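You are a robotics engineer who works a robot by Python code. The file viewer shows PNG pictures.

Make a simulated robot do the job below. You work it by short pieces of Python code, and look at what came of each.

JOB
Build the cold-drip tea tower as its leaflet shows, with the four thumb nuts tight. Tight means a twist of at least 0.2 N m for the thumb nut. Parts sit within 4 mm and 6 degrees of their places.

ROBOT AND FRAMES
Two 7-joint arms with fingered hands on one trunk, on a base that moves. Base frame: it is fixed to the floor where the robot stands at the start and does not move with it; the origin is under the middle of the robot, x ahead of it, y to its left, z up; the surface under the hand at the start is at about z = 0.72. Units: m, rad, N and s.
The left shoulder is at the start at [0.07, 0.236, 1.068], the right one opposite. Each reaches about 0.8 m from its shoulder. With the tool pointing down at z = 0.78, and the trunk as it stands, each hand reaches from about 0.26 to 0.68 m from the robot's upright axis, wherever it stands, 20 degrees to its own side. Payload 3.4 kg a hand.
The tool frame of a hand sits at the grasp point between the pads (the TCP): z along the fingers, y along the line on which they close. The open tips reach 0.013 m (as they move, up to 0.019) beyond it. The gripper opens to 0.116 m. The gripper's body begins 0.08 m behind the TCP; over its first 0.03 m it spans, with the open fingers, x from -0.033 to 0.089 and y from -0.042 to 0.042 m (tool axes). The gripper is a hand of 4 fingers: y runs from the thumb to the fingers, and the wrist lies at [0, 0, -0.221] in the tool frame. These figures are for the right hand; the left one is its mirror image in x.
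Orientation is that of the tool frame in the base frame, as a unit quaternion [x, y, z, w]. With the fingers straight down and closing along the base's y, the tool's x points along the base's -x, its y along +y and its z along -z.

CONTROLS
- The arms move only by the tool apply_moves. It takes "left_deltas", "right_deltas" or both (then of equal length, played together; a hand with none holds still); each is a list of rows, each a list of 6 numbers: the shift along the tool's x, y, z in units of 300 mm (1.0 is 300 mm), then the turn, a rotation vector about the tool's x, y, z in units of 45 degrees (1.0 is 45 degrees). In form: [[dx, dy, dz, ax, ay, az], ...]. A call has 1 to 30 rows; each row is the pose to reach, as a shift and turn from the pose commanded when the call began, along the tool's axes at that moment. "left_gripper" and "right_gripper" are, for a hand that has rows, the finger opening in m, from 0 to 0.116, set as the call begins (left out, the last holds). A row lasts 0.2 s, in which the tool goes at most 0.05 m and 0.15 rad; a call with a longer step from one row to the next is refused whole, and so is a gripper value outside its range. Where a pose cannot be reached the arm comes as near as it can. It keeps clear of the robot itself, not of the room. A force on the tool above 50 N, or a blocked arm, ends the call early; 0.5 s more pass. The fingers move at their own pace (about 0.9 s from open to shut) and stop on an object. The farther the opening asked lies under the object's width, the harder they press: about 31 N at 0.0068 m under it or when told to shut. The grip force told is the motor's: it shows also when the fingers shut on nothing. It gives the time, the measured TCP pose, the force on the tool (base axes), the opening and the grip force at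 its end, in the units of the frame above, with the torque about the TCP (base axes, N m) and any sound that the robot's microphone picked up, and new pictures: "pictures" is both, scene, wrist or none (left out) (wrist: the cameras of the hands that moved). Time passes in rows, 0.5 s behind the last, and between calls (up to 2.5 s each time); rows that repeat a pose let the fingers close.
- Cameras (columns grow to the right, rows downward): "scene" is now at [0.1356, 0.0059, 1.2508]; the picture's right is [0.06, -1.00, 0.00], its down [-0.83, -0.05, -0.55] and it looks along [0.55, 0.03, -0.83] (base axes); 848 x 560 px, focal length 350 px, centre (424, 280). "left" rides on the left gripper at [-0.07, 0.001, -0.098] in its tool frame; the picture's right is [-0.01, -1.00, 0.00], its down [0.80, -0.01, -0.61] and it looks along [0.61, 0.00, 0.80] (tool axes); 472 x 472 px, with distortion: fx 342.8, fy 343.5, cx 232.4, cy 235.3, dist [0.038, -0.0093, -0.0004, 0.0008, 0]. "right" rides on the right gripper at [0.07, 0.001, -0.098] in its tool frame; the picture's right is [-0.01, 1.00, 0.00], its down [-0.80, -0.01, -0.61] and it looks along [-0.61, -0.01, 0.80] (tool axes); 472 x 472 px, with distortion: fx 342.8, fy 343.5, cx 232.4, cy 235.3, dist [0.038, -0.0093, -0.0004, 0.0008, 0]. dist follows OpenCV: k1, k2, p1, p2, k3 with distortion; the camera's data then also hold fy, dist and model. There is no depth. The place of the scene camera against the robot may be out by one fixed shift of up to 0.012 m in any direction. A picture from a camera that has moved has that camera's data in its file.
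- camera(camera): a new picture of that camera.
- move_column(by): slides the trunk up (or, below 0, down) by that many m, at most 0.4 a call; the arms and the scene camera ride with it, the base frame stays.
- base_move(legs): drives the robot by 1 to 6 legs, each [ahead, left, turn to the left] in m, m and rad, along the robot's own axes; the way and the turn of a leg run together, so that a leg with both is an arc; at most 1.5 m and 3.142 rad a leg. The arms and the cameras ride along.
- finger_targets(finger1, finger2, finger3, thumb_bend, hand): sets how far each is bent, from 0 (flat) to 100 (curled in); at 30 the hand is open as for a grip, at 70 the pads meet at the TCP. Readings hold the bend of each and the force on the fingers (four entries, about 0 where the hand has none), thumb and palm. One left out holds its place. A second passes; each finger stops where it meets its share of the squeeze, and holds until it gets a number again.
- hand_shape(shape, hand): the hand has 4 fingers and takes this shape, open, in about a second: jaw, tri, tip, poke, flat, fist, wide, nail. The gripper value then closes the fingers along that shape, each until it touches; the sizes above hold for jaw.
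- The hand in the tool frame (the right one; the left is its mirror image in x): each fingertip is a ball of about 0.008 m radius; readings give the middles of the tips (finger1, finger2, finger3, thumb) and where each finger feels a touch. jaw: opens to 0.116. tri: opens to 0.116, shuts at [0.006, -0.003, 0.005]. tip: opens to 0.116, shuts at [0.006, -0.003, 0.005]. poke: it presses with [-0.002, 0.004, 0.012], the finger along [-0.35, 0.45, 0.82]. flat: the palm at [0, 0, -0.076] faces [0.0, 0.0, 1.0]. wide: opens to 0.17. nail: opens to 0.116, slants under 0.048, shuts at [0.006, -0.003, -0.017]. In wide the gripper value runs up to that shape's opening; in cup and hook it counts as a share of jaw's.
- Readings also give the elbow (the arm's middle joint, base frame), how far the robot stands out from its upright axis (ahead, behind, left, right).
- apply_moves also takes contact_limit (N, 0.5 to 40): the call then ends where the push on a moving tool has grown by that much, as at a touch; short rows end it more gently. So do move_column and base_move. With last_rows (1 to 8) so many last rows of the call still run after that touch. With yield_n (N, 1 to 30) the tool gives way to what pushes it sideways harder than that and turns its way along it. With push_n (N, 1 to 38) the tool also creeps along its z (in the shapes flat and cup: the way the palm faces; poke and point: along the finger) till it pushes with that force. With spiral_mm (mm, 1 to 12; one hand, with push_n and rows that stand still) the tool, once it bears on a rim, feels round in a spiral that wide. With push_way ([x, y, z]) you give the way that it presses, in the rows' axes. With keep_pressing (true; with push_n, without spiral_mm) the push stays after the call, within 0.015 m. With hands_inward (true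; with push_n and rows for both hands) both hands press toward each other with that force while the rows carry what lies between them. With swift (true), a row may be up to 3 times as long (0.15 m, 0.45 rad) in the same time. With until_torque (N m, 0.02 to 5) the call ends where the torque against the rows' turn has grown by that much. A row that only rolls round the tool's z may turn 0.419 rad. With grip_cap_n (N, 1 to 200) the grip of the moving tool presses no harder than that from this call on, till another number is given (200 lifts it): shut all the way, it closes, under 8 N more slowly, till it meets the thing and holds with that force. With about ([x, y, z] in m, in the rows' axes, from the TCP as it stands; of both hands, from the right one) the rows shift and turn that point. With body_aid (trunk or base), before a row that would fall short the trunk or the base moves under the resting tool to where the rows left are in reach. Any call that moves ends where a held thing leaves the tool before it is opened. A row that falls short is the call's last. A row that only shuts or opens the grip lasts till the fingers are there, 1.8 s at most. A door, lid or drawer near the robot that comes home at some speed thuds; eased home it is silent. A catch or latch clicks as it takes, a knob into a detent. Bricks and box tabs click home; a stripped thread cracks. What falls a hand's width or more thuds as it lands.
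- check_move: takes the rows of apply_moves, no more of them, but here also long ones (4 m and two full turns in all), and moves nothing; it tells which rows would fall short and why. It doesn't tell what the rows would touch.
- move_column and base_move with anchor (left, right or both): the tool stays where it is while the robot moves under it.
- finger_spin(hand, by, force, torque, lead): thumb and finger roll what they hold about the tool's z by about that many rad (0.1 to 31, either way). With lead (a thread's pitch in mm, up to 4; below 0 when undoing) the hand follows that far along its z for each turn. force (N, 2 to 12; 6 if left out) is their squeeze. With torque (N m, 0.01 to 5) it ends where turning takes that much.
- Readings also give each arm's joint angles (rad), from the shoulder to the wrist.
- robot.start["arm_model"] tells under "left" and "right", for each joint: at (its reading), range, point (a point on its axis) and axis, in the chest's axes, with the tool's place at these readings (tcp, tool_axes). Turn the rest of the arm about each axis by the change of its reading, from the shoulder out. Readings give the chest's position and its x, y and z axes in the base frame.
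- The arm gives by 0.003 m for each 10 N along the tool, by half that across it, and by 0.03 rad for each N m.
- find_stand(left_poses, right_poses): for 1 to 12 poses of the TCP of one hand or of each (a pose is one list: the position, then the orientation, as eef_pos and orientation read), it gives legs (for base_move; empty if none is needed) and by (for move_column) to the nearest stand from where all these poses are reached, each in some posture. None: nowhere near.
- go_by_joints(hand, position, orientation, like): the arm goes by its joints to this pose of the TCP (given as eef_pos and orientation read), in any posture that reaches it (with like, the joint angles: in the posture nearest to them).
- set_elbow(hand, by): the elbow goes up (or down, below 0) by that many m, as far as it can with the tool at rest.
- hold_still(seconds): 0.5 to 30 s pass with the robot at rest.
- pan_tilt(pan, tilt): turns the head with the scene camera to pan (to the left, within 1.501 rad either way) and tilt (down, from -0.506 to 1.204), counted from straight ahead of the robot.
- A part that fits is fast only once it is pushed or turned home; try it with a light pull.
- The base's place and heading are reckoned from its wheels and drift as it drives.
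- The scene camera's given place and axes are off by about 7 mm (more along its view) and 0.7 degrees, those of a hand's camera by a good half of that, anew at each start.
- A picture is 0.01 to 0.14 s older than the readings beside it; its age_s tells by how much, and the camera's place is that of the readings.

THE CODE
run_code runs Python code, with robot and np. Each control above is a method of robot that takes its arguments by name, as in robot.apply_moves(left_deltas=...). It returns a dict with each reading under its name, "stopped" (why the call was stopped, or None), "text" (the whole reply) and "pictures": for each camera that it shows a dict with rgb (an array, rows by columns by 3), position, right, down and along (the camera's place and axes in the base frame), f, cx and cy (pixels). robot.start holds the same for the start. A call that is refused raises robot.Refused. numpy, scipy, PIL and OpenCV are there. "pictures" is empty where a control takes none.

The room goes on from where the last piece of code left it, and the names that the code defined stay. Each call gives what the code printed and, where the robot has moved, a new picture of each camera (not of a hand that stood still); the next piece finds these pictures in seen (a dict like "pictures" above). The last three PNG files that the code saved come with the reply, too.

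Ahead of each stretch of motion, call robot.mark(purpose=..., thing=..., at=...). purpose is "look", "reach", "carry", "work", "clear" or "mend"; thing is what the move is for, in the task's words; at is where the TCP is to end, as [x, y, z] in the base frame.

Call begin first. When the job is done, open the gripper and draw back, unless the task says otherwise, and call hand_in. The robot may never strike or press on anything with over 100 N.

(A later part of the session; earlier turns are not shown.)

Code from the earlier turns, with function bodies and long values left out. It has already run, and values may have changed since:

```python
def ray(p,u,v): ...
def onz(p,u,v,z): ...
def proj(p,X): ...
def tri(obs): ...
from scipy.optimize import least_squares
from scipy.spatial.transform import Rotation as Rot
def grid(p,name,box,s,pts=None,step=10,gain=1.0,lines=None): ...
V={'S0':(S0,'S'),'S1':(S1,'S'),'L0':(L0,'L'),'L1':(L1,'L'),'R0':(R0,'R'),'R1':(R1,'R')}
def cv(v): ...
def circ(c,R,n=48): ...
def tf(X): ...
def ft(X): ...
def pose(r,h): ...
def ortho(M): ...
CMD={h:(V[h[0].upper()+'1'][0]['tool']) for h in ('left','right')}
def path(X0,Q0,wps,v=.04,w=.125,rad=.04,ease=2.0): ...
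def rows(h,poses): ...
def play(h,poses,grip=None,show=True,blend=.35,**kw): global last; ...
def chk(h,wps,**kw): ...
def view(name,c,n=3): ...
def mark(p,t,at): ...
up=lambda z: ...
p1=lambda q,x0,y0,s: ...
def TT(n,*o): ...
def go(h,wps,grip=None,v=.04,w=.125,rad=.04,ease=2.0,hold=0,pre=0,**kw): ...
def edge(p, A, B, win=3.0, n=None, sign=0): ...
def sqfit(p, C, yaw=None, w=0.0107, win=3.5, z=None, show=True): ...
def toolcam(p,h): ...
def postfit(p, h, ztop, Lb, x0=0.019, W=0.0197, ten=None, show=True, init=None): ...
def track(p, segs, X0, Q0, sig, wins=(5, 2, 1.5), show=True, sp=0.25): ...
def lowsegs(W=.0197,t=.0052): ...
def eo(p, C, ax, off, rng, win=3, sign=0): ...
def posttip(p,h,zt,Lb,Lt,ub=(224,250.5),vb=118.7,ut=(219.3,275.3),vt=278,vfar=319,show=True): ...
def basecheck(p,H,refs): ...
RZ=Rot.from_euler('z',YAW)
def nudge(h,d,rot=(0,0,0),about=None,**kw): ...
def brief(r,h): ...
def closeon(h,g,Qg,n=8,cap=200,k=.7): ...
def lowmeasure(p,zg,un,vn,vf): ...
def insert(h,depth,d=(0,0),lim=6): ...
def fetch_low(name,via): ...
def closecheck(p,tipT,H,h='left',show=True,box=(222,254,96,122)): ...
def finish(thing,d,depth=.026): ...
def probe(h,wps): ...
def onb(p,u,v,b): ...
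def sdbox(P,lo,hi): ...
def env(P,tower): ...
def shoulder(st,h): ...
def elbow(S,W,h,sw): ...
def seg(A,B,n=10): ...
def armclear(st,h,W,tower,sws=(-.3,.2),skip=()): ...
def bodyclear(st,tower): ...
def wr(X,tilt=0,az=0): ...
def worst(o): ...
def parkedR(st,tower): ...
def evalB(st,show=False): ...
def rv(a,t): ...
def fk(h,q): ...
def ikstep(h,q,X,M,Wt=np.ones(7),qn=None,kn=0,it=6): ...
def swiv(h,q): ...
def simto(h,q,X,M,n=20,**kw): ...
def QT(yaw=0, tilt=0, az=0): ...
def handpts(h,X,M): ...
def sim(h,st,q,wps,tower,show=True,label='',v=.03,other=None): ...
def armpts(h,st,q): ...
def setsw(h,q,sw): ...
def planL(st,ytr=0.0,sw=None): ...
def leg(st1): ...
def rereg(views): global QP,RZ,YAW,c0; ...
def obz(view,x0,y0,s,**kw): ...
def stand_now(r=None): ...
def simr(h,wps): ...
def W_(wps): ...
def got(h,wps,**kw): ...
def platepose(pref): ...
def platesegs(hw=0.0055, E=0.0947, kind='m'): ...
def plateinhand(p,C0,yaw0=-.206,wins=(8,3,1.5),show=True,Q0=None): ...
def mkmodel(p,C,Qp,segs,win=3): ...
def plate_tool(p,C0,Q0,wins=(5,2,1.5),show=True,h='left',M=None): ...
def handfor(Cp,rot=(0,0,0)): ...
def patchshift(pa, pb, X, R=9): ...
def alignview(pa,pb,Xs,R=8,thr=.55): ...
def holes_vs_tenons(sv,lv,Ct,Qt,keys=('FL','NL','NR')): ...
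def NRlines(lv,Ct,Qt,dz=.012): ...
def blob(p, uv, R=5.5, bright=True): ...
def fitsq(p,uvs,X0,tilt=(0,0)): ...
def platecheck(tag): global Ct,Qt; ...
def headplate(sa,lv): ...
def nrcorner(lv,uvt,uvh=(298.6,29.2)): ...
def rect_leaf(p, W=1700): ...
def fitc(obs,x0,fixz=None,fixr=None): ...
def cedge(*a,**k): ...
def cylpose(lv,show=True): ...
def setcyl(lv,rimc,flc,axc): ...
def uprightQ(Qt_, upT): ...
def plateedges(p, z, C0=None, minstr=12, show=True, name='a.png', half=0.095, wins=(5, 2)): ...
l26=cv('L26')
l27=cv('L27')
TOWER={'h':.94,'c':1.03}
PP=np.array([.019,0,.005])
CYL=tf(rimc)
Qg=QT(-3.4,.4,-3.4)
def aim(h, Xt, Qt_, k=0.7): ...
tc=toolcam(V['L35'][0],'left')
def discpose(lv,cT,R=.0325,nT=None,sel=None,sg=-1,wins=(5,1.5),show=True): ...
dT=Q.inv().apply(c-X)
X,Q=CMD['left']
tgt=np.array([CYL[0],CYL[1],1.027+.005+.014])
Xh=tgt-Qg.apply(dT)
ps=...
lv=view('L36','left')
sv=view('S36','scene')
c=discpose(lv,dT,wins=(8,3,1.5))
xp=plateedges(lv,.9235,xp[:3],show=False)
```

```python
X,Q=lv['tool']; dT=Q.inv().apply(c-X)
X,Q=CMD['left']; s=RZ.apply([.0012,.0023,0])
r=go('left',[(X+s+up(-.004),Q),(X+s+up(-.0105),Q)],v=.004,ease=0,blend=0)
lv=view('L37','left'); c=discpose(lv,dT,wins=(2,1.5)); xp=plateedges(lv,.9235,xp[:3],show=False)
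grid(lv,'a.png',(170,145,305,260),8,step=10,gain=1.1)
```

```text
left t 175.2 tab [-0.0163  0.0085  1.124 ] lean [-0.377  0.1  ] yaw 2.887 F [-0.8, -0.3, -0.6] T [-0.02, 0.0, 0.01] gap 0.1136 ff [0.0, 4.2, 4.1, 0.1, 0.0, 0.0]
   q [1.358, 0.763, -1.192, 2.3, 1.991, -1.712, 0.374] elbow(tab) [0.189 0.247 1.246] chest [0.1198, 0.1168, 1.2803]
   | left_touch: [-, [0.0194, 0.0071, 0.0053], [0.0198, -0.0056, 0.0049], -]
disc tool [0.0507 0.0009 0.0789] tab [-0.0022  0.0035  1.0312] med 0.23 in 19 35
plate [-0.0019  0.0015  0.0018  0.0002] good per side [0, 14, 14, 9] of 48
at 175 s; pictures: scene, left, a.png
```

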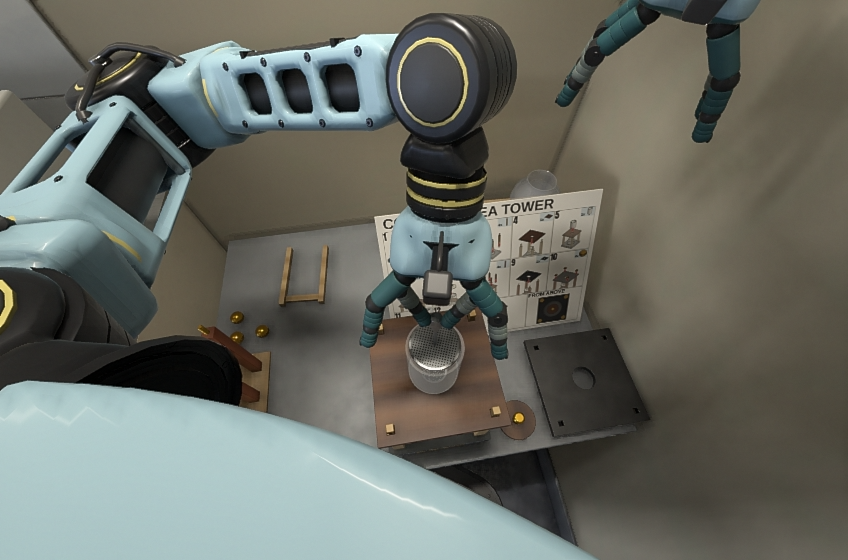

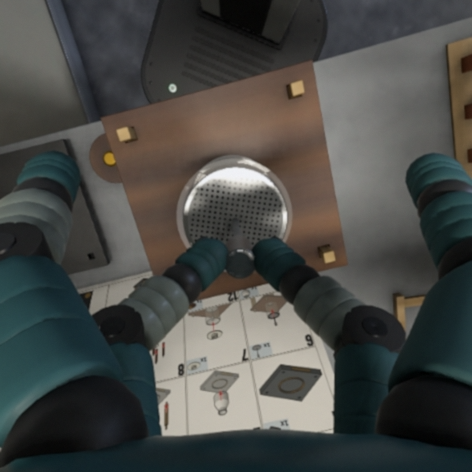

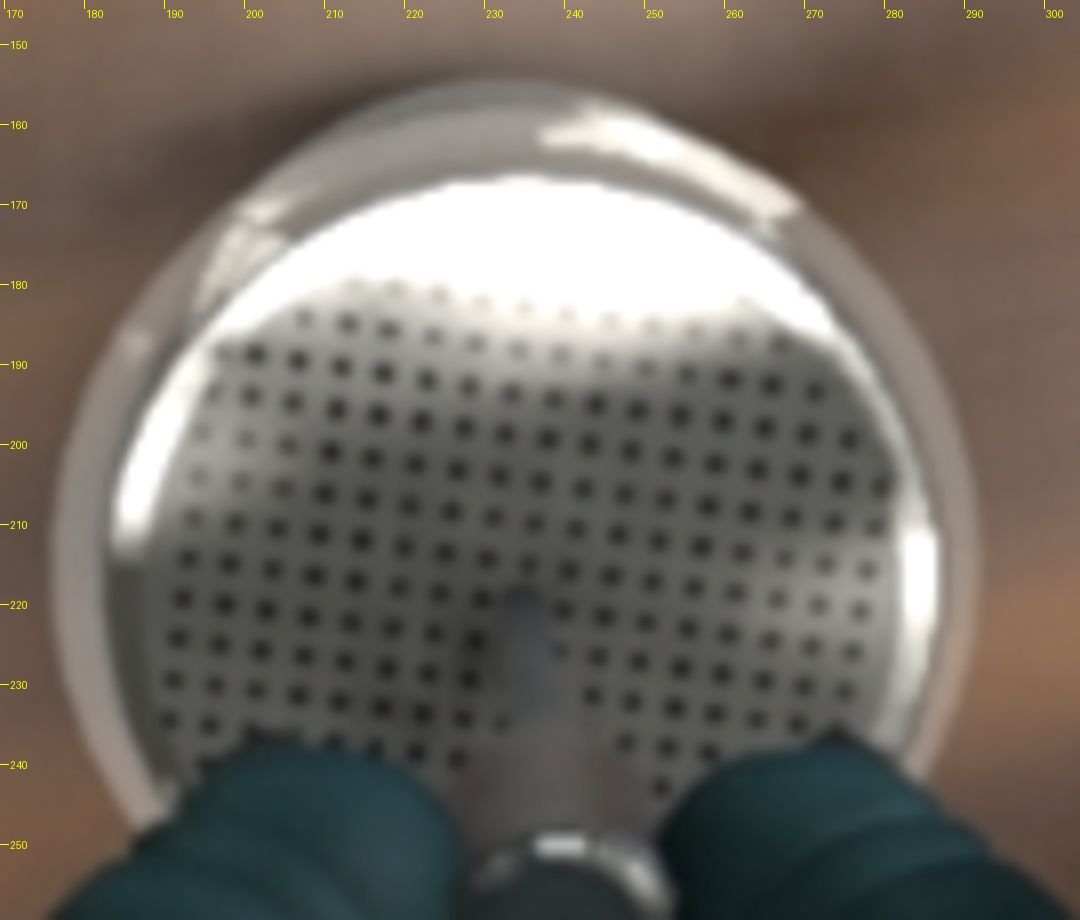

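```python
X,Q=CMD['left']; s=RZ.apply([0,-.0003,0])
ps=[(X+s+up(-z),Q) for z in(.002,.004,.006,.008,.010,.013,.017,.022,.028,.034,.040)]
r=play('left',ps,blend=0,contact_limit=2.5)
lv=view('L37','left'); xp=plateedges(lv,.9235,xp[:3],show=False)
X,Q=lv['tool']; print(tf(X+Q.apply(PP)), tf(X+Q.apply(dT)))
grid(lv,'a.png',(150,135,325,290),6,step=10,gain=1.1)
```

```text
left t 178.0 tab [-0.0181  0.0078  1.0835] lean [-0.377  0.102] yaw 2.884 F [0.4, 0.4, -0.2] T [0.02, 0.03, -0.01] gap 0.1136 ff [0.0, 4.1, 4.1, 0.0, 0.0, 0.0]
   q [1.276, 0.78, -1.262, 2.316, 1.866, -1.663, 0.333] elbow(tab) [0.184 0.259 1.228] chest [0.1198, 0.1168, 1.2803]
   | left_touch: [-, [0.0188, 0.0071, 0.005], [0.0202, -0.0063, 0.0054], -]
plate [-0.0017  0.002   0.0019  0.0002] good per side [2, 13, 13, 9] of 47
[-0.0034  0.0041  1.0718] [-0.0035  0.0032  0.9946]
at 178 s; pictures: scene, left, a.png
```

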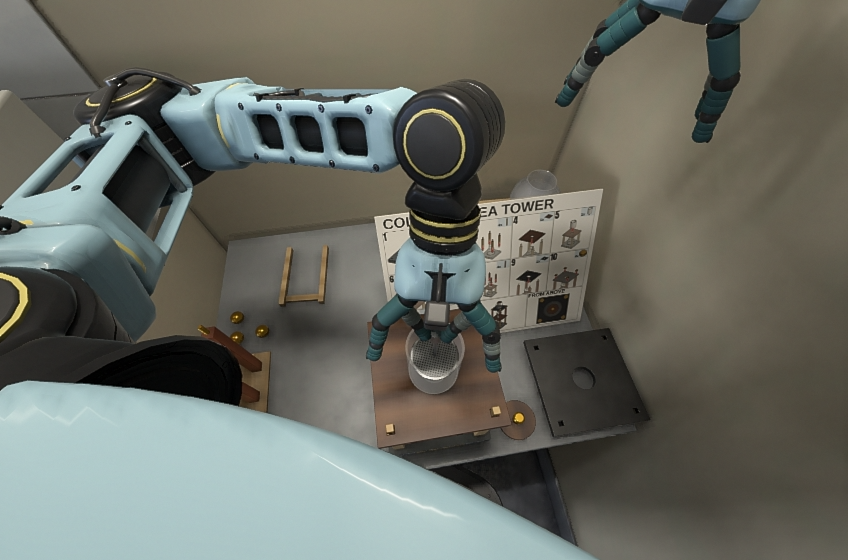

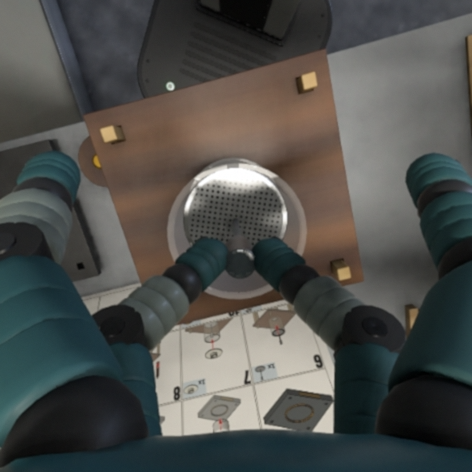

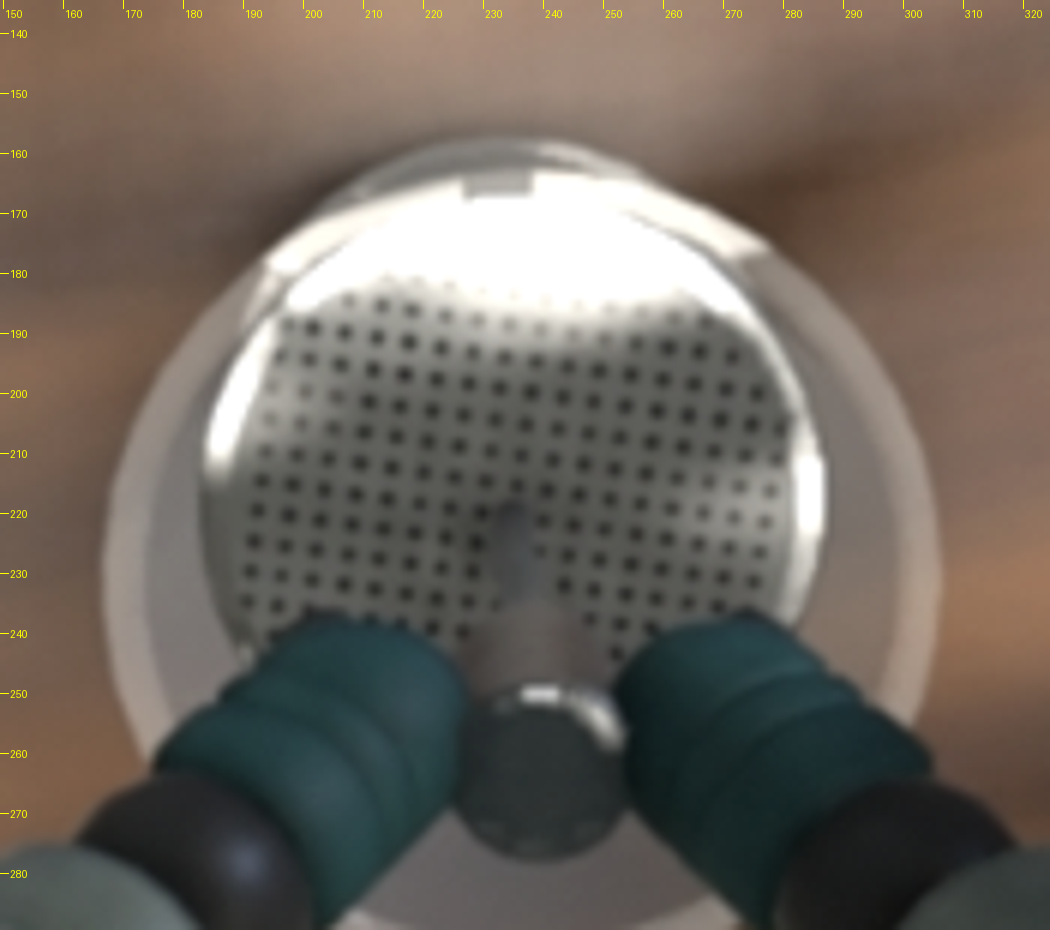

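```python
X,Q=CMD['left']; s=RZ.apply([.001,-.0005,0])
ps=[(X+s+up(-z),Q) for z in(.005,.010,.015,.020,.025,.030,.035,.040,.043,.046,.048,.050)]
r=play('left',ps,blend=0,contact_limit=2.5)
lv=view('L38','left'); sv=view('S38','scene'); xp=plateedges(lv,.9235,xp[:3],show=False)
X,Q=lv['tool']; print(tf(X+Q.apply(PP)), tf(X+Q.apply(dT)))
c=ft([-.002,.003,1.027]); ei=cedge(lv,c,.0335,5,1,n=48); fitc([(lv,ei)],[*c,.033],fixr=.0336)
grid(lv,'a.png',(120,135,360,375),4,step=10,gain=1.3)
grid(sv,'b.png',(380,280,500,400),8,step=10,gain=1.5)
```

```text
left t 180.8 tab [-0.0152  0.0087  1.0321] lean [-0.377  0.102] yaw 2.884 F [-0.3, 0.4, -0.4] T [0.03, 0.02, -0.01] gap 0.1136 ff [0.0, 4.2, 4.1, 0.1, 0.0, 0.0]
   q [1.194, 0.803, -1.37, 2.299, 1.714, -1.588, 0.26] elbow(tab) [0.182 0.265 1.21 ] chest [0.1197, 0.1167, 1.2826]
   | left_touch: [-, [0.0188, 0.0067, 0.0057], [0.0202, -0.0064, 0.0045], -]
plate [-0.0011  0.0021  0.0014 -0.0003] good per side [5, 11, 14, 8] of 44
[-0.0004  0.0041  1.0203] [-0.0004  0.0032  0.943 ]
circle [-0.0016  0.0032  1.0257] R 0.0336 rms 0.86 48
at 181 s; pictures: scene, left, a.png, b.png
```

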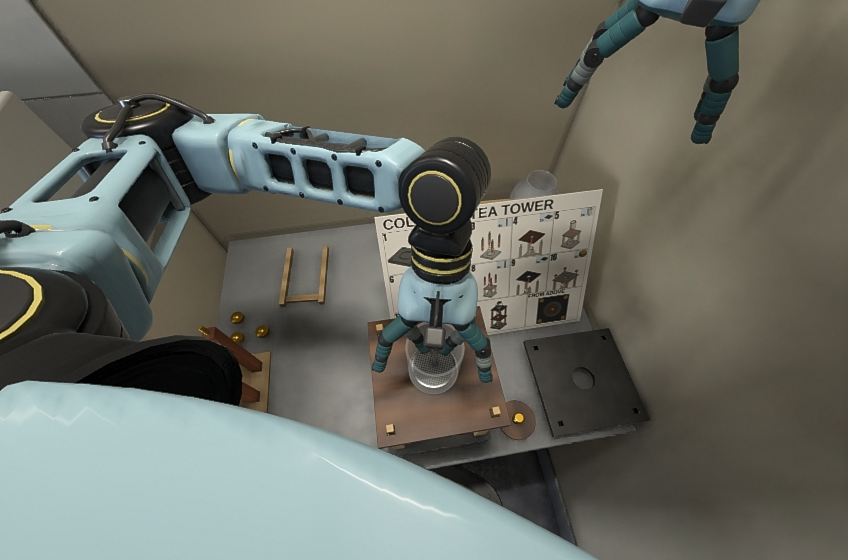

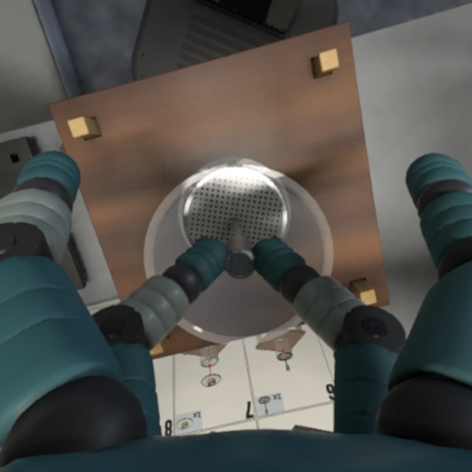

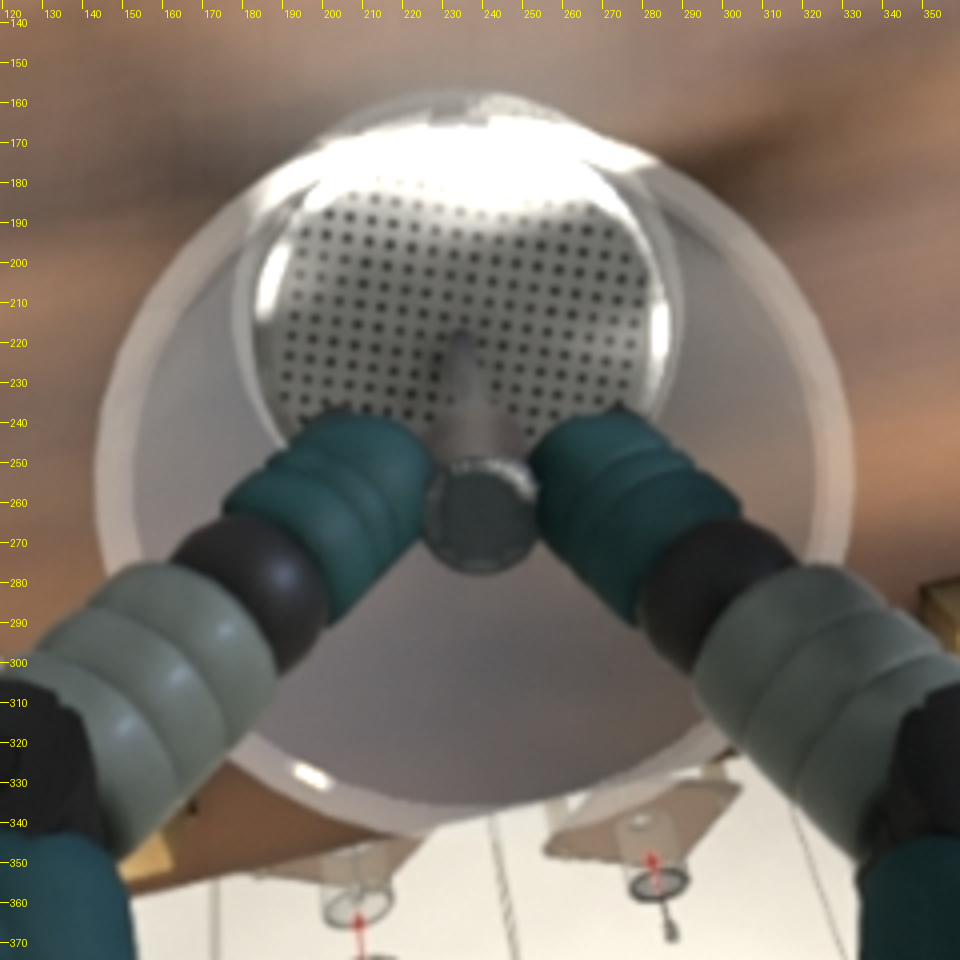

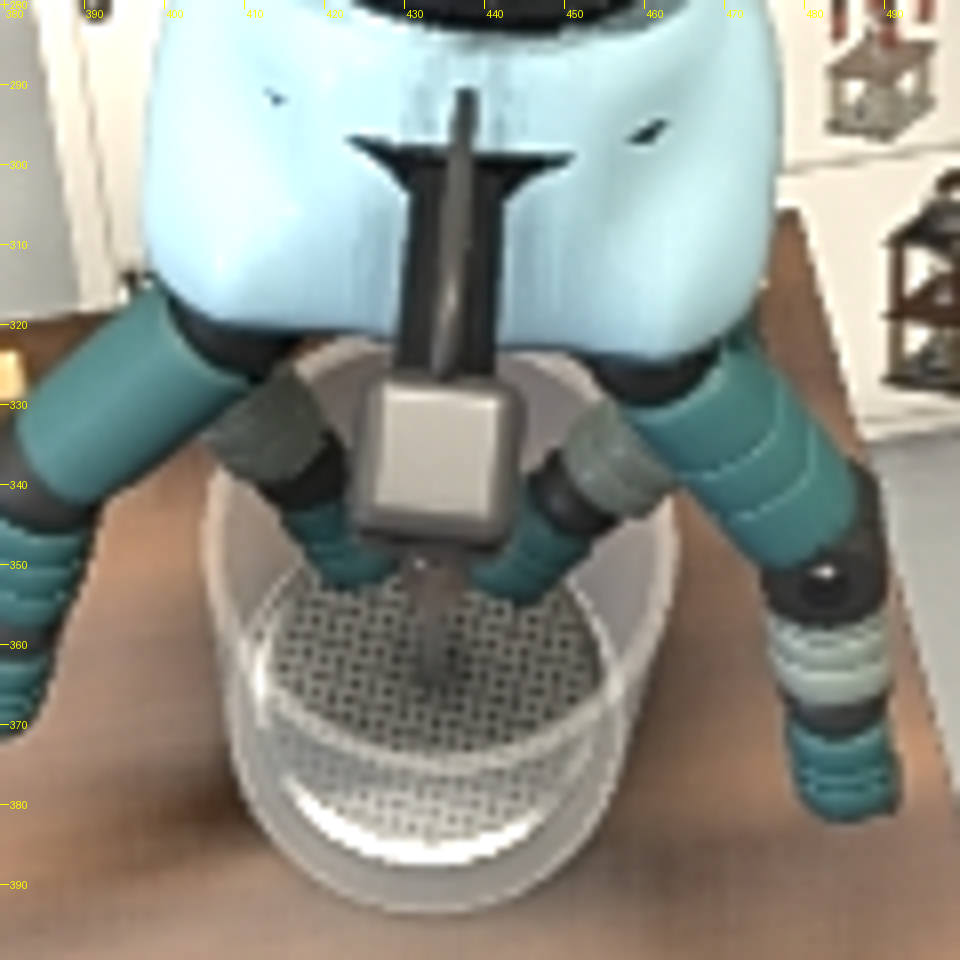

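```python
X,Q=CMD['left']; s=RZ.apply([-.0006,-.0004,0])
ps=[(X+s+up(-z),Q) for z in(.001,.002,.003,.004,.005)]
r=play('left',ps,blend=0,contact_limit=1.8)
lv=view('L38','left'); X,Q=lv['tool']; print(tf(X+Q.apply(PP)), tf(X+Q.apply(dT)))
```

```text
left t 182.2 tab [-0.017   0.0065  1.0266] lean [-0.377  0.1  ] yaw 2.887 F [-0.2, -0.2, 0.0] T [0.0, 0.01, -0.01] gap 0.1136 ff [0.0, 4.1, 4.1, 0.0, 0.0, 0.1]
   q [1.185, 0.801, -1.379, 2.293, 1.698, -1.583, 0.255] elbow(tab) [0.179 0.269 1.206] chest [0.1197, 0.1168, 1.2826]
   | left_touch: [-, [0.0195, 0.0072, 0.0053], [0.0198, -0.0067, 0.0048], -]
[-0.002   0.0029  1.0155] [-0.0021  0.0019  0.9382]
at 182 s; pictures: scene, left
```

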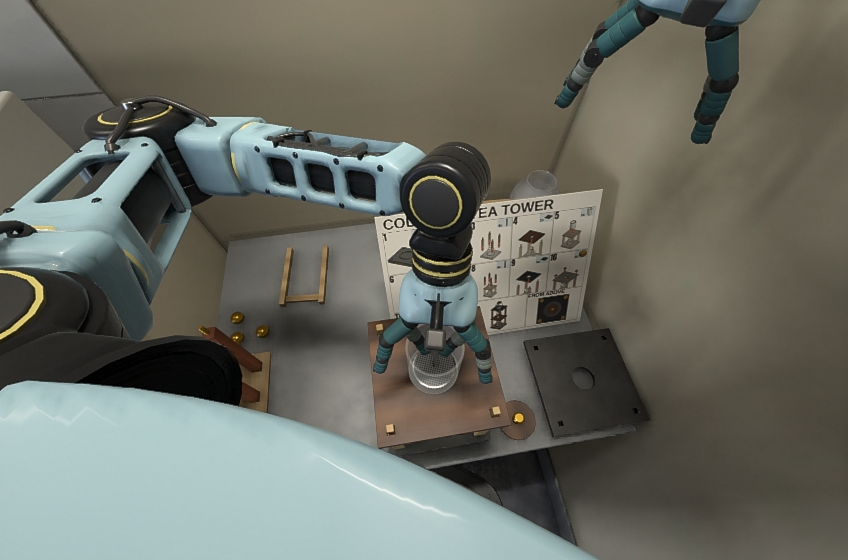

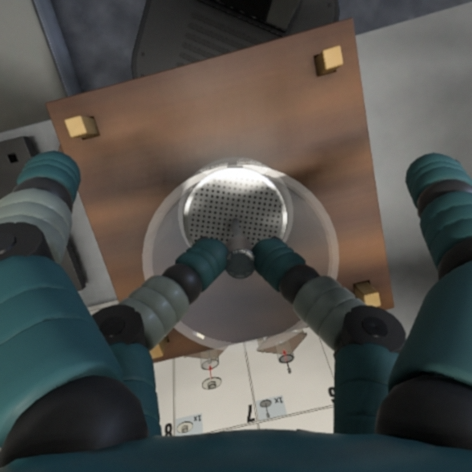

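```python
mark('clear','mesh filter',ft([-.017,.006,1.08]))
last=robot.finger_targets(finger2=64,finger3=64,hand='left'); brief(last,'left'); print(last['left_bend'], last['left_fingertips'])
lv=view('L39','left'); X,Q=lv['tool']
grid(lv,'a.png',(130,135,350,355),4.5,step=10,gain=1.3)
c=discpose(lv,dT,wins=(4,1.5))
```

```text
left t 183.1 tab [-0.0169  0.0065  1.0266] lean [-0.377  0.1  ] yaw 2.887 F [-0.8, -0.1, -0.4] T [0.01, 0.0, -0.01] gap 0.1136 ff [0.1, 0.0, 0.0, 0.0, 0.1, 0.1]
   q [1.185, 0.801, -1.379, 2.293, 1.698, -1.583, 0.255] elbow(tab) [0.179 0.269 1.206] chest [0.1196, 0.1168, 1.2826]
[31.0, 64.0, 64.0, 31.0] [[-0.0191, 0.0643, 0.0049], [0.0192, 0.0168, 0.0048], [0.0191, -0.0172, 0.0047], [-0.0185, -0.0642, 0.0053]]
disc tool [0.0519 0.0008 0.0818] tab [-0.0017  0.0023  0.9319] med 0.11 in 24 32
at 183 s; pictures: scene, a.png
```

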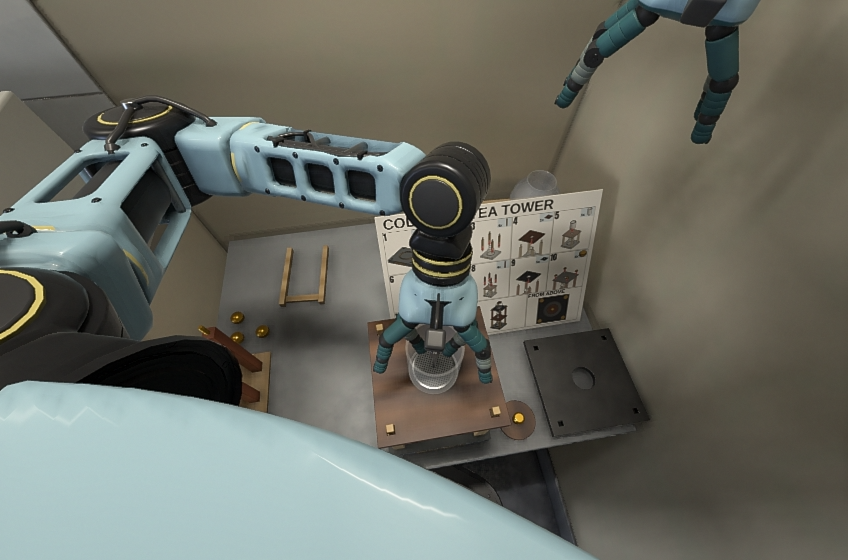

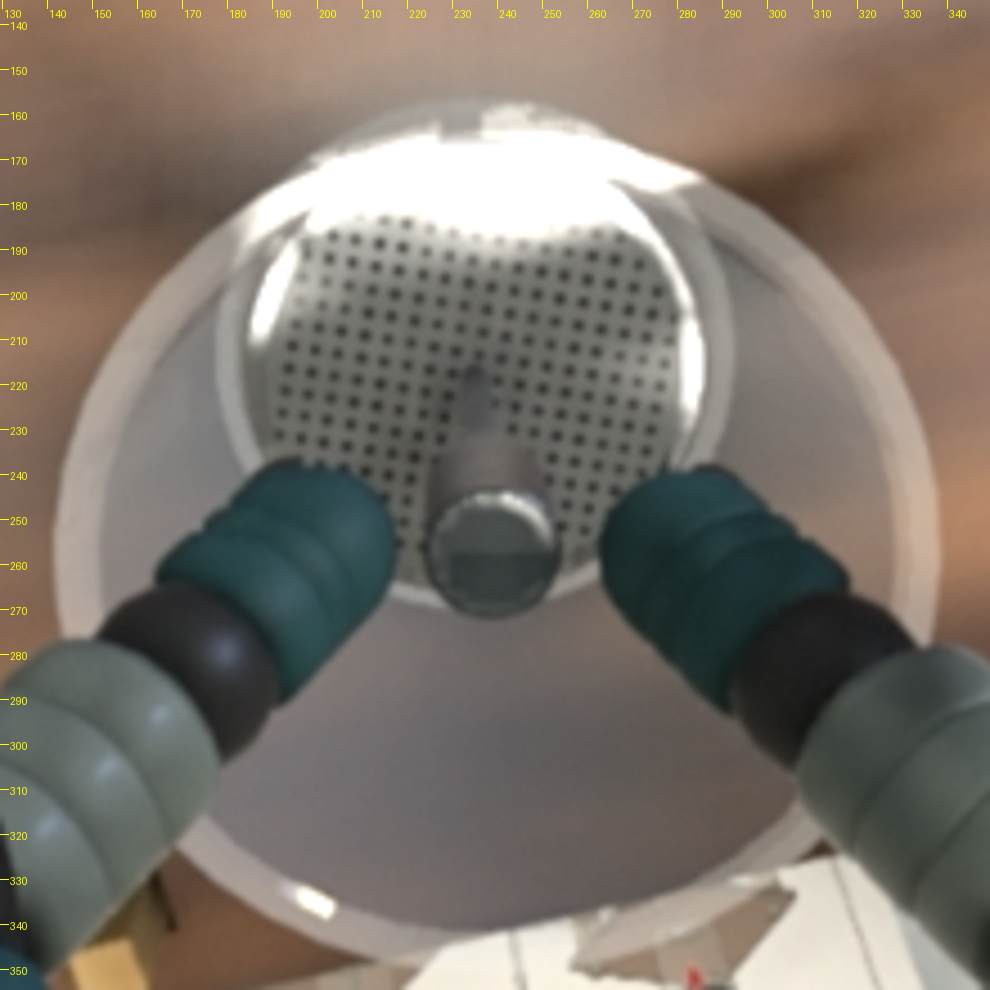

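```python
for uv in[(166,360),(388,100),(212,319),(343,163)]: print(tf(onz(l26,*uv,.724)))
print(tf(tri([(l26,165.6,250.8),(l27,131.5,327.7)])[0]), tf(onz(l27,131.5,327.7,.736)), np.linalg.norm(onz(l27,131.5+18,327.7,.736)-onz(l27,131.5,327.7,.736)))
st=stand_now(); print(last['trunk travel left (down, up)'])
X,Q=pose(last,'left'); X=tf(X); Q=RZ.inv()*Q
for cz in(1.25,1.22,1.19):
  s2=(*st[:3],cz); oth=armpts('right',s2,np.array(last['right_joint angles']))
  for yw,tl in((-1.3,.65),(-1.0,.5),(-1.2,.5),(-.8,.5),(-1.2,.35),(-1.5,.5)):
    q=np.array(last['left_joint angles']); Qg=QT(yw,tl,yw); g=np.array([.39,-.054,.734])-Qg.apply(PP)
    q=sim('left',s2,q,[(X+up(.06),Q),([.2,.1,1.08],QT((yw-3.4)/2,.45,(yw-3.4)/2)),([.36,.04,.95],Qg)],TOWER,show=False)
    q=sim('left',s2,q,[(g+up(.08),Qg),(g,Qg)],TOWER,label='nut %.2f %.1f %.2f'%(cz,yw,tl),other=oth)
```

```text
[0.3014 0.0633 0.724 ]
[ 0.2972 -0.3555  0.724 ]
[ 0.2894 -0.0182  0.724 ]
[ 0.2897 -0.2706  0.724 ]
[ 0.3902 -0.0544  0.7331] [ 0.3906 -0.0559  0.736 ] 0.013825708213624536
[-0.789, 0.151]
nut 1.25 -1.3 0.65 err 0.000 jl 0.55 sw -0.18 E [0.14 0.21 1.09] q [ 0.84  0.49 -1.21  0.59  1.89 -0.59  0.47] {'wallF': 0.053, 'leaflet': 0.007}
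nut 1.25 -1.0 0.50 err 0.000 jl 0.68 sw -0.11 E [0.14 0.2  1.1 ] q [ 0.9   0.49 -1.35  0.72  1.39 -0.57  1.33] {'wallF': 0.058, 'leaflet': -0.02}
nut 1.25 -1.2 0.50 err 0.000 jl 0.54 sw -0.17 E [0.14 0.19 1.1 ] q [ 0.9   0.44 -1.28  0.57  1.61 -0.64  0.86] {'wallF': 0.053, 'leaflet': -0.016}
nut 1.25 -0.8 0.50 err 0.000 jl 0.76 sw -0.09 E [0.15 0.21 1.1 ] q [ 0.9   0.5  -1.39  0.8   1.13 -0.57  1.78] {'wallF': 0.054, 'leaflet': -0.028}
nut 1.25 -1.2 0.35 err 0.008 jl 0.24 sw -0.23 E [0.13 0.14 1.11] q [ 0.98  0.25 -1.27  0.28  1.54 -0.79  0.83] {'wallF': 0.047, 'leaflet': -0.018}
nut 1.25 -1.5 0.50 err 0.019 jl 0.43 sw -0.18 E [0.15 0.19 1.1 ] q [ 0.94  0.44 -1.26  0.51  1.78 -0.81  0.4 ] {'wallF': 0.041, 'leaflet': 0.004}
nut 1.22 -1.3 0.65 err 0.000 jl 0.78 sw -0.12 E [0.15 0.24 1.07] q [ 0.86  0.61 -1.27  0.82  1.79 -0.58  0.68] {'wallF': 0.053, 'leaflet': 0.017}
nut 1.22 -1.0 0.50 err 0.000 jl 0.77 sw -0.10 E [0.16 0.23 1.08] q [ 0.93  0.59 -1.36  0.9   1.3  -0.63  1.47] {'wallF': 0.058, 'leaflet': -0.014}
nut 1.22 -1.2 0.50 err 0.000 jl 0.76 sw -0.13 E [0.15 0.22 1.08] q [ 0.93  0.56 -1.32  0.8   1.52 -0.67  1.04] {'wallF': 0.053, 'leaflet': -0.007}
nut 1.22 -0.8 0.50 err 0.000 jl 0.72 sw -0.09 E [0.15 0.23 1.08] q [ 0.93  0.59 -1.39  0.96  1.07 -0.64  1.88] {'wallF': 0.054, 'leaflet': -0.024}
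nut 1.22 -1.2 0.35 err 0.000 jl 0.55 sw -0.18 E [0.15 0.18 1.09] q [ 1.    0.41 -1.31  0.58  1.45 -0.84  1.04] {'wallF': 0.047, 'leaflet': -0.015}
nut 1.22 -1.5 0.50 err 0.000 jl 0.46 sw -0.20 E [0.15 0.18 1.08] q [ 0.97  0.43 -1.24  0.5   1.75 -0.84  0.44] {'wallF': 0.041, 'leaflet': -0.001}
nut 1.19 -1.3 0.65 err 0.000 jl 0.81 sw -0.10 E [0.16 0.26 1.06] q [ 0.9   0.7  -1.29  0.97  1.71 -0.6   0.83] {'wallF': 0.053, 'micro': 0.059, 'leaflet': 0.021}
nut 1.19 -1.0 0.50 err 0.000 jl 0.74 sw -0.10 E [0.16 0.24 1.06] q [ 0.97  0.67 -1.36  1.04  1.25 -0.69  1.56] {'wallF': 0.058, 'leaflet': -0.009}
nut 1.19 -1.2 0.50 err 0.000 jl 0.82 sw -0.11 E [0.16 0.24 1.06] q [ 0.96  0.64 -1.33  0.95  1.46 -0.72  1.16] {'wallF': 0.053, 'leaflet': -0.0}
nut 1.19 -0.8 0.50 err 0.000 jl 0.69 sw -0.10 E [0.16 0.24 1.06] q [ 0.97  0.66 -1.38  1.09  1.05 -0.71  1.93] {'wallF': 0.054, 'leaflet': -0.022}
nut 1.19 -1.2 0.35 err 0.000 jl 0.74 sw -0.16 E [0.16 0.2  1.07] q [ 1.02  0.52 -1.32  0.78  1.4  -0.89  1.16] {'wallF': 0.047, 'leaflet': -0.013}
nut 1.19 -1.5 0.50 err 0.000 jl 0.70 sw -0.17 E [0.16 0.21 1.06] q [ 0.98  0.56 -1.26  0.73  1.69 -0.86  0.6 ] {'wallF': 0.041, 'leaflet': 0.008}
at 183 s; pictures: none, as the robot has not moved
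```

```python
for cz in(1.24,1.215):
  s2=(*st[:3],cz); oth=armpts('right',s2,np.array(last['right_joint angles']))
  for yw,tl in((-1.0,.45),(-1.3,.45),(-1.6,.45)):
    q=np.array(last['left_joint angles']); Qg=QT(yw,tl,yw); g=np.array([.408,.034,.74])-Qg.apply(PP)
    q=sim('left',st,q,[(X+up(.06),Q),([.2,.1,1.08],QT((yw-3.4)/2,.45,(yw-3.4)/2)),(g+up(.2),Qg)],TOWER,label='  over',other=oth)
    q=sim('left',s2,q,[(g+up(.08),Qg),(g,Qg)],TOWER,label='disc %.2f %.1f %.2f'%(cz,yw,tl),other=oth)
    Qp=QT(-2.9,tl,-2.9); p=np.array([0,0,1.045])-Qp.apply(PP)
    q=sim('left',s2,q,[(g+up(.1),Qg),([.33,.13,1.0],QT(yw-.4,tl,yw-.4)),([.17,.08,1.1],QT(-2.4,tl,-2.4)),(p+up(.04),Qp),(p,Qp)],TOWER,label='   put',other=oth)
  for yw,tl in((-1.3,.7),(-1.3,.8),(-1.5,.75),(-1.1,.8)):
    Qg=QT(yw,tl,yw); g=np.array([.39,-.054,.734])-Qg.apply(PP)
    q2=sim('left',s2,q,[(p+up(.05),Qp),([.22,.13,1.06],QT((yw-2.9)/2,.55,(yw-2.9)/2)),([.38,.08,.9],Qg),(g+up(.05),Qg),(g,Qg)],TOWER,label=' nut %.1f %.2f'%(yw,tl),other=oth)
    Qp2=QT(-2.7,tl,-2.7); p2=np.array([.17,.24,.734])-Qp2.apply(PP)
    q2=sim('left',s2,q2,[(g+up(.05),Qg),([.38,.1,.82],QT(yw-.3,tl,yw-.3)),(p2+up(.05),Qp2),(p2,Qp2)],TOWER,label='   set',other=oth)
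```

```text
over err 0.000 jl 0.19 sw -0.04 E [0.17 0.33 1.22] q [ 1.1   1.04 -1.32  1.4   1.39 -0.93  1.51] {'wallF': 0.037}
disc 1.24 -1.0 0.45 err 0.000 jl 0.87 sw 0.01 E [0.16 0.27 1.11] q [ 0.88  0.74 -1.35  0.91  1.49 -0.63  1.24] {'wallF': 0.037, 'leaflet': 0.047}
   put err 0.000 jl 0.11 sw -0.20 E [0.18 0.3  1.2 ] q [ 1.27  0.94 -1.21  2.4   1.88 -1.48  0.72] {'wallF': 0.037, 'micro': 0.037, 'leaflet': 0.051}
  over err 0.000 jl 0.19 sw -0.05 E [0.17 0.32 1.21] q [ 1.11  1.01 -1.3   1.28  1.6  -0.98  1.05] {'wallF': 0.029}
disc 1.24 -1.3 0.45 err 0.000 jl 0.69 sw -0.04 E [0.15 0.25 1.1 ] q [ 0.89  0.67 -1.28  0.73  1.73 -0.75  0.66] {'wallF': 0.029, 'leaflet': 0.059}
   put err 0.000 jl 0.11 sw -0.20 E [0.18 0.3  1.2 ] q [ 1.26  0.94 -1.2   2.4   1.87 -1.48  0.72] {'wallF': 0.029, 'micro': 0.041}
  over err 0.000 jl 0.20 sw -0.09 E [0.17 0.3  1.21] q [ 1.12  0.94 -1.27  1.12  1.73 -1.11  0.62] {'wallF': 0.02}
disc 1.24 -1.6 0.45 err 0.000 jl 0.25 sw -0.15 E [0.15 0.19 1.1 ] q [ 0.96  0.46 -1.21  0.28  1.87 -0.97  0.08] {'wallF': 0.02, 'leaflet': 0.052}
   put err 0.005 jl 0.11 sw -0.20 E [0.18 0.3  1.2 ] q [ 1.27  0.94 -1.21  2.4   1.88 -1.48  0.72] {'wallF': 0.02, 'micro': 0.047}
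 nut -1.3 0.70 err 0.000 jl 0.13 sw -0.10 E [0.14 0.23 1.08] q [ 0.84  0.56 -1.28  0.69  2.   -0.54  0.45] {'wallF': 0.054, 'micro': 0.034, 'leaflet': 0.019}
   set err 0.000 jl 0.59 sw 0.46 E [0.11 0.41 1.14] q [ 0.46  1.25 -1.27  1.31  2.09 -1.2  -0.84] {'wallF': 0.049, 'micro': 0.028, 'leaflet': 0.02}
 nut -1.3 0.80 err 0.000 jl 0.13 sw -0.10 E [0.14 0.23 1.08] q [ 0.8   0.58 -1.26  0.69  2.24 -0.5   0.21] {'wallF': 0.056, 'micro': 0.033, 'leaflet': 0.031}
   set err 0.000 jl 0.46 sw 0.45 E [0.11 0.39 1.13] q [ 0.48  1.17 -1.28  1.16  2.16 -1.32 -0.93] {'wallF': 0.049, 'micro': 0.038, 'leaflet': 0.032}
 nut -1.5 0.75 err 0.003 jl 0.07 sw 2.95 E [0.13 0.15 1.09] q [ 0.93  0.3  -1.2   0.11  2.29 -0.86 -0.16] {'wallF': 0.043, 'micro': 0.036, 'leaflet': 0.009}
   set err 0.114 jl 0.07 sw -3.04 E [0.12 0.26 1.06] q [ 0.62  0.63 -1.03  0.11  1.81 -1.78 -0.86] {'wallF': 0.011, 'uposts': 0.049, 'leaflet': 0.014}
 nut -1.1 0.80 err 0.000 jl 0.12 sw -0.05 E [0.14 0.26 1.08] q [ 0.77  0.65 -1.32  0.9   1.87 -0.26  0.78] {'micro': 0.031, 'leaflet': 0.014}
   set err 0.000 jl 0.47 sw 0.37 E [0.11 0.4  1.12] q [ 0.38  1.15 -1.11  1.16  2.09 -1.36 -0.91] {'micro': 0.035, 'uposts': 0.058, 'leaflet': 0.014}
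  over err 0.000 jl 0.19 sw -0.04 E [0.17 0.33 1.22] q [ 1.1   1.04 -1.32  1.4   1.39 -0.93  1.51] {'wallF': 0.037}
disc 1.22 -1.0 0.45 err 0.000 jl 0.99 sw 0.02 E [0.16 0.28 1.09] q [ 0.92  0.81 -1.36  1.03  1.44 -0.67  1.32] {'wallF': 0.037, 'leaflet': 0.05}
   put err 0.000 jl 0.13 sw -0.19 E [0.18 0.3  1.18] q [ 1.33  0.93 -1.17  2.39  1.96 -1.51  0.74] {'wallF': 0.037, 'micro': 0.022, 'leaflet': 0.051}
  over err 0.000 jl 0.19 sw -0.05 E [0.17 0.32 1.21] q [ 1.11  1.01 -1.3   1.28  1.6  -0.98  1.05] {'wallF': 0.029}
disc 1.22 -1.3 0.45 err 0.000 jl 0.84 sw -0.02 E [0.16 0.27 1.09] q [ 0.92  0.76 -1.31  0.87  1.69 -0.77  0.77] {'wallF': 0.029}
   put err 0.000 jl 0.13 sw -0.20 E [0.18 0.3  1.18] q [ 1.32  0.93 -1.17  2.39  1.96 -1.51  0.74] {'wallF': 0.029, 'micro': 0.029}
  over err 0.000 jl 0.20 sw -0.09 E [0.17 0.3  1.21] q [ 1.12  0.94 -1.27  1.12  1.73 -1.11  0.62] {'wallF': 0.02}
disc 1.22 -1.6 0.45 err 0.000 jl 0.58 sw -0.09 E [0.16 0.24 1.09] q [ 0.95  0.64 -1.25  0.61  1.82 -0.96  0.28] {'wallF': 0.02}
   put err 0.000 jl 0.13 sw -0.19 E [0.18 0.3  1.18] q [ 1.33  0.93 -1.17  2.39  1.96 -1.51  0.74] {'wallF': 0.02, 'micro': 0.037}
 nut -1.3 0.70 err 0.000 jl 0.15 sw -0.06 E [0.15 0.25 1.07] q [ 0.87  0.66 -1.32  0.86  1.91 -0.52  0.62] {'wallF': 0.054, 'micro': 0.018, 'leaflet': 0.024}
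   set err 0.000 jl 0.59 sw 0.47 E [0.11 0.42 1.14] q [ 0.49  1.32 -1.28  1.41  2.11 -1.2  -0.8 ] {'wallF': 0.049, 'micro': 0.02, 'leaflet': 0.024}
 nut -1.3 0.80 err 0.000 jl 0.15 sw -0.05 E [0.15 0.26 1.07] q [ 0.83  0.68 -1.3   0.87  2.14 -0.46  0.38] {'wallF': 0.056, 'micro': 0.018, 'leaflet': 0.036}
   set err 0.000 jl 0.46 sw 0.45 E [0.11 0.4  1.12] q [ 0.5   1.25 -1.27  1.27  2.17 -1.33 -0.88] {'wallF': 0.049, 'micro': 0.029, 'leaflet': 0.036}
 nut -1.5 0.75 err 0.000 jl 0.15 sw -0.10 E [0.15 0.22 1.07] q [ 0.89  0.55 -1.27  0.59  2.19 -0.74  0.12] {'wallF': 0.043, 'micro': 0.02, 'leaflet': 0.034}
   set err 0.000 jl 0.56 sw 0.48 E [0.11 0.41 1.13] q [ 0.55  1.29 -1.35  1.34  2.16 -1.25 -0.85] {'wallF': 0.035, 'micro': 0.026, 'leaflet': 0.042}
 nut -1.1 0.80 err 0.000 jl 0.15 sw 0.03 E [0.15 0.27 1.07] q [ 0.84  0.74 -1.41  1.04  1.72 -0.25  1.03] {'micro': 0.016, 'leaflet': 0.016}
   set err 0.000 jl 0.43 sw 0.41 E [0.11 0.41 1.12] q [ 0.42  1.24 -1.17  1.27  2.14 -1.35 -0.87] {'micro': 0.027, 'uposts': 0.057, 'leaflet': 0.016}
at 183 s; pictures: none, as the robot has not moved
```

```python
CMD['left']=pose(last,'left'); X,Q=CMD['left']
r=go('left',[(X+up(.045),Q)],v=.015,ease=1,show=False)
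Qg=QT(-1.15,.45,-1.15); g=np.array([.408,.034,.741])-Qg.apply(PP)
mark('reach','white disc',ft(g))
X=tf(CMD['left'][0])
r=got('left',[([.10,.02,1.10],QT(-2.85,.42,-2.85)),([.24,.09,1.08],QT(-2.1,.45,-2.1)),([.37,.10,.98],QT(-1.4,.45,-1.4)),(g+up(.13),Qg)],grip=.064,v=.038,w=.13,rad=.06,ease=2)
last=robot.move_column(by=-.045); brief(last,'left')
for h in('left','right'): CMD[h]=pose(last,h)
lv=view('L40','left'); sv=view('S40','scene')
```

```text
left t 190.0 tab [0.4148 0.0181 0.887 ] lean [ 0.178 -0.4  ] yaw -1.150 F [0.0, 0.1, 0.8] T [0.02, -0.02, -0.03] gap 0.0643 ff [0.0, 0.0, 0.0, 0.0, 0.1, 0.1]
   q [1.004, 0.93, -1.321, 1.197, 1.501, -0.822, 1.203] elbow(tab) [0.164 0.311 1.188] chest [0.1213, 0.1171, 1.2811]
left t 191.3 tab [0.4144 0.0185 0.8415] lean [ 0.178 -0.4  ] yaw -1.150 F [0.3, 0.1, -0.9] T [0.01, 0.03, -0.01] gap 0.0643 ff [0.1, 0.1, 0.0, 0.0, 0.0, 0.0]
   q [1.038, 0.939, -1.375, 1.204, 1.525, -0.805, 1.21] elbow(tab) [0.167 0.307 1.146] chest [0.1197, 0.117, 1.2373]
at 191 s; pictures: scene, right, left
```

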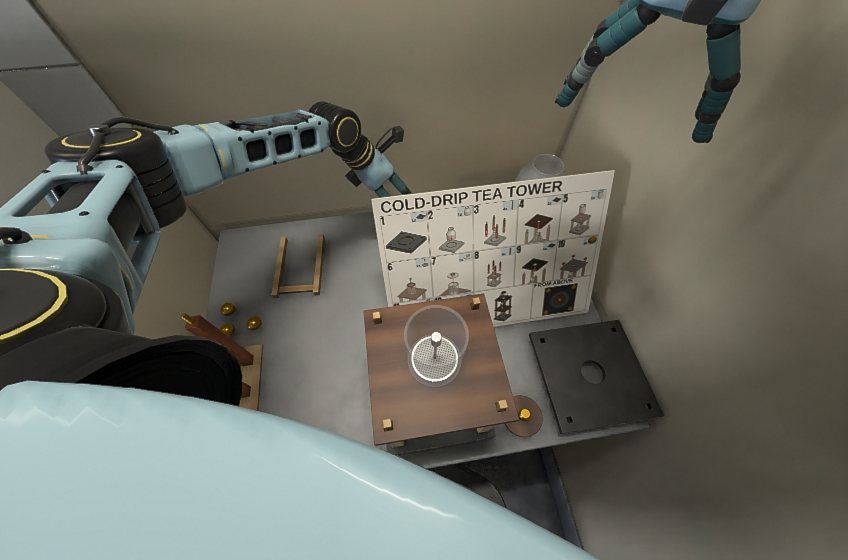

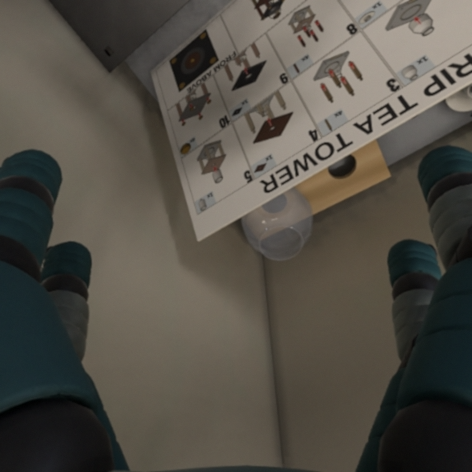

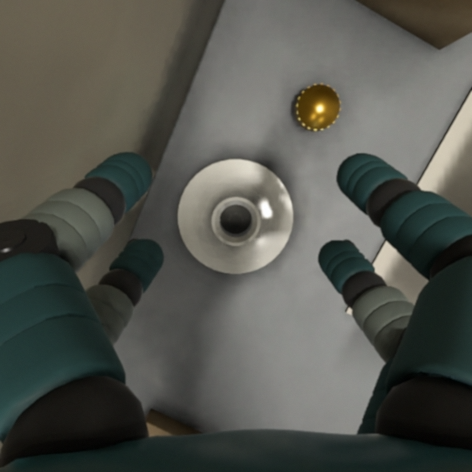

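```python
print(tf(lv['position']))
c=onz(lv,235.5,216.5,.728); eo=cedge(lv,c,.0405,3,-1); 
l26=cv('L26'); eo26=[(100,265),(110,263.3),(120,264.5),(130,269.5),(140,280.5),(144.3,295),(141,310),(130,322),(120,325.7),(110,326.3),(100,324)]
fitc([(lv,eo)],[*c,.04],fixz=.728); fitc([(lv,eo),(l26,eo26)],[*c,.04])
grid(lv,'a.png',(170,150,302,282),7.5,step=10,gain=1.3,pts=eo)
grid(lv,'b.png',(285,75,350,140),12,step=10,gain=1.4)
```

```text
[0.4285 0.0005 0.9661]
circle [0.409  0.0318 0.728 ] R 0.0404 rms 0.03 26
circle [0.4091 0.0313 0.7326] R 0.0398 rms 0.92 37
at 191 s; pictures: a.png, b.png
```

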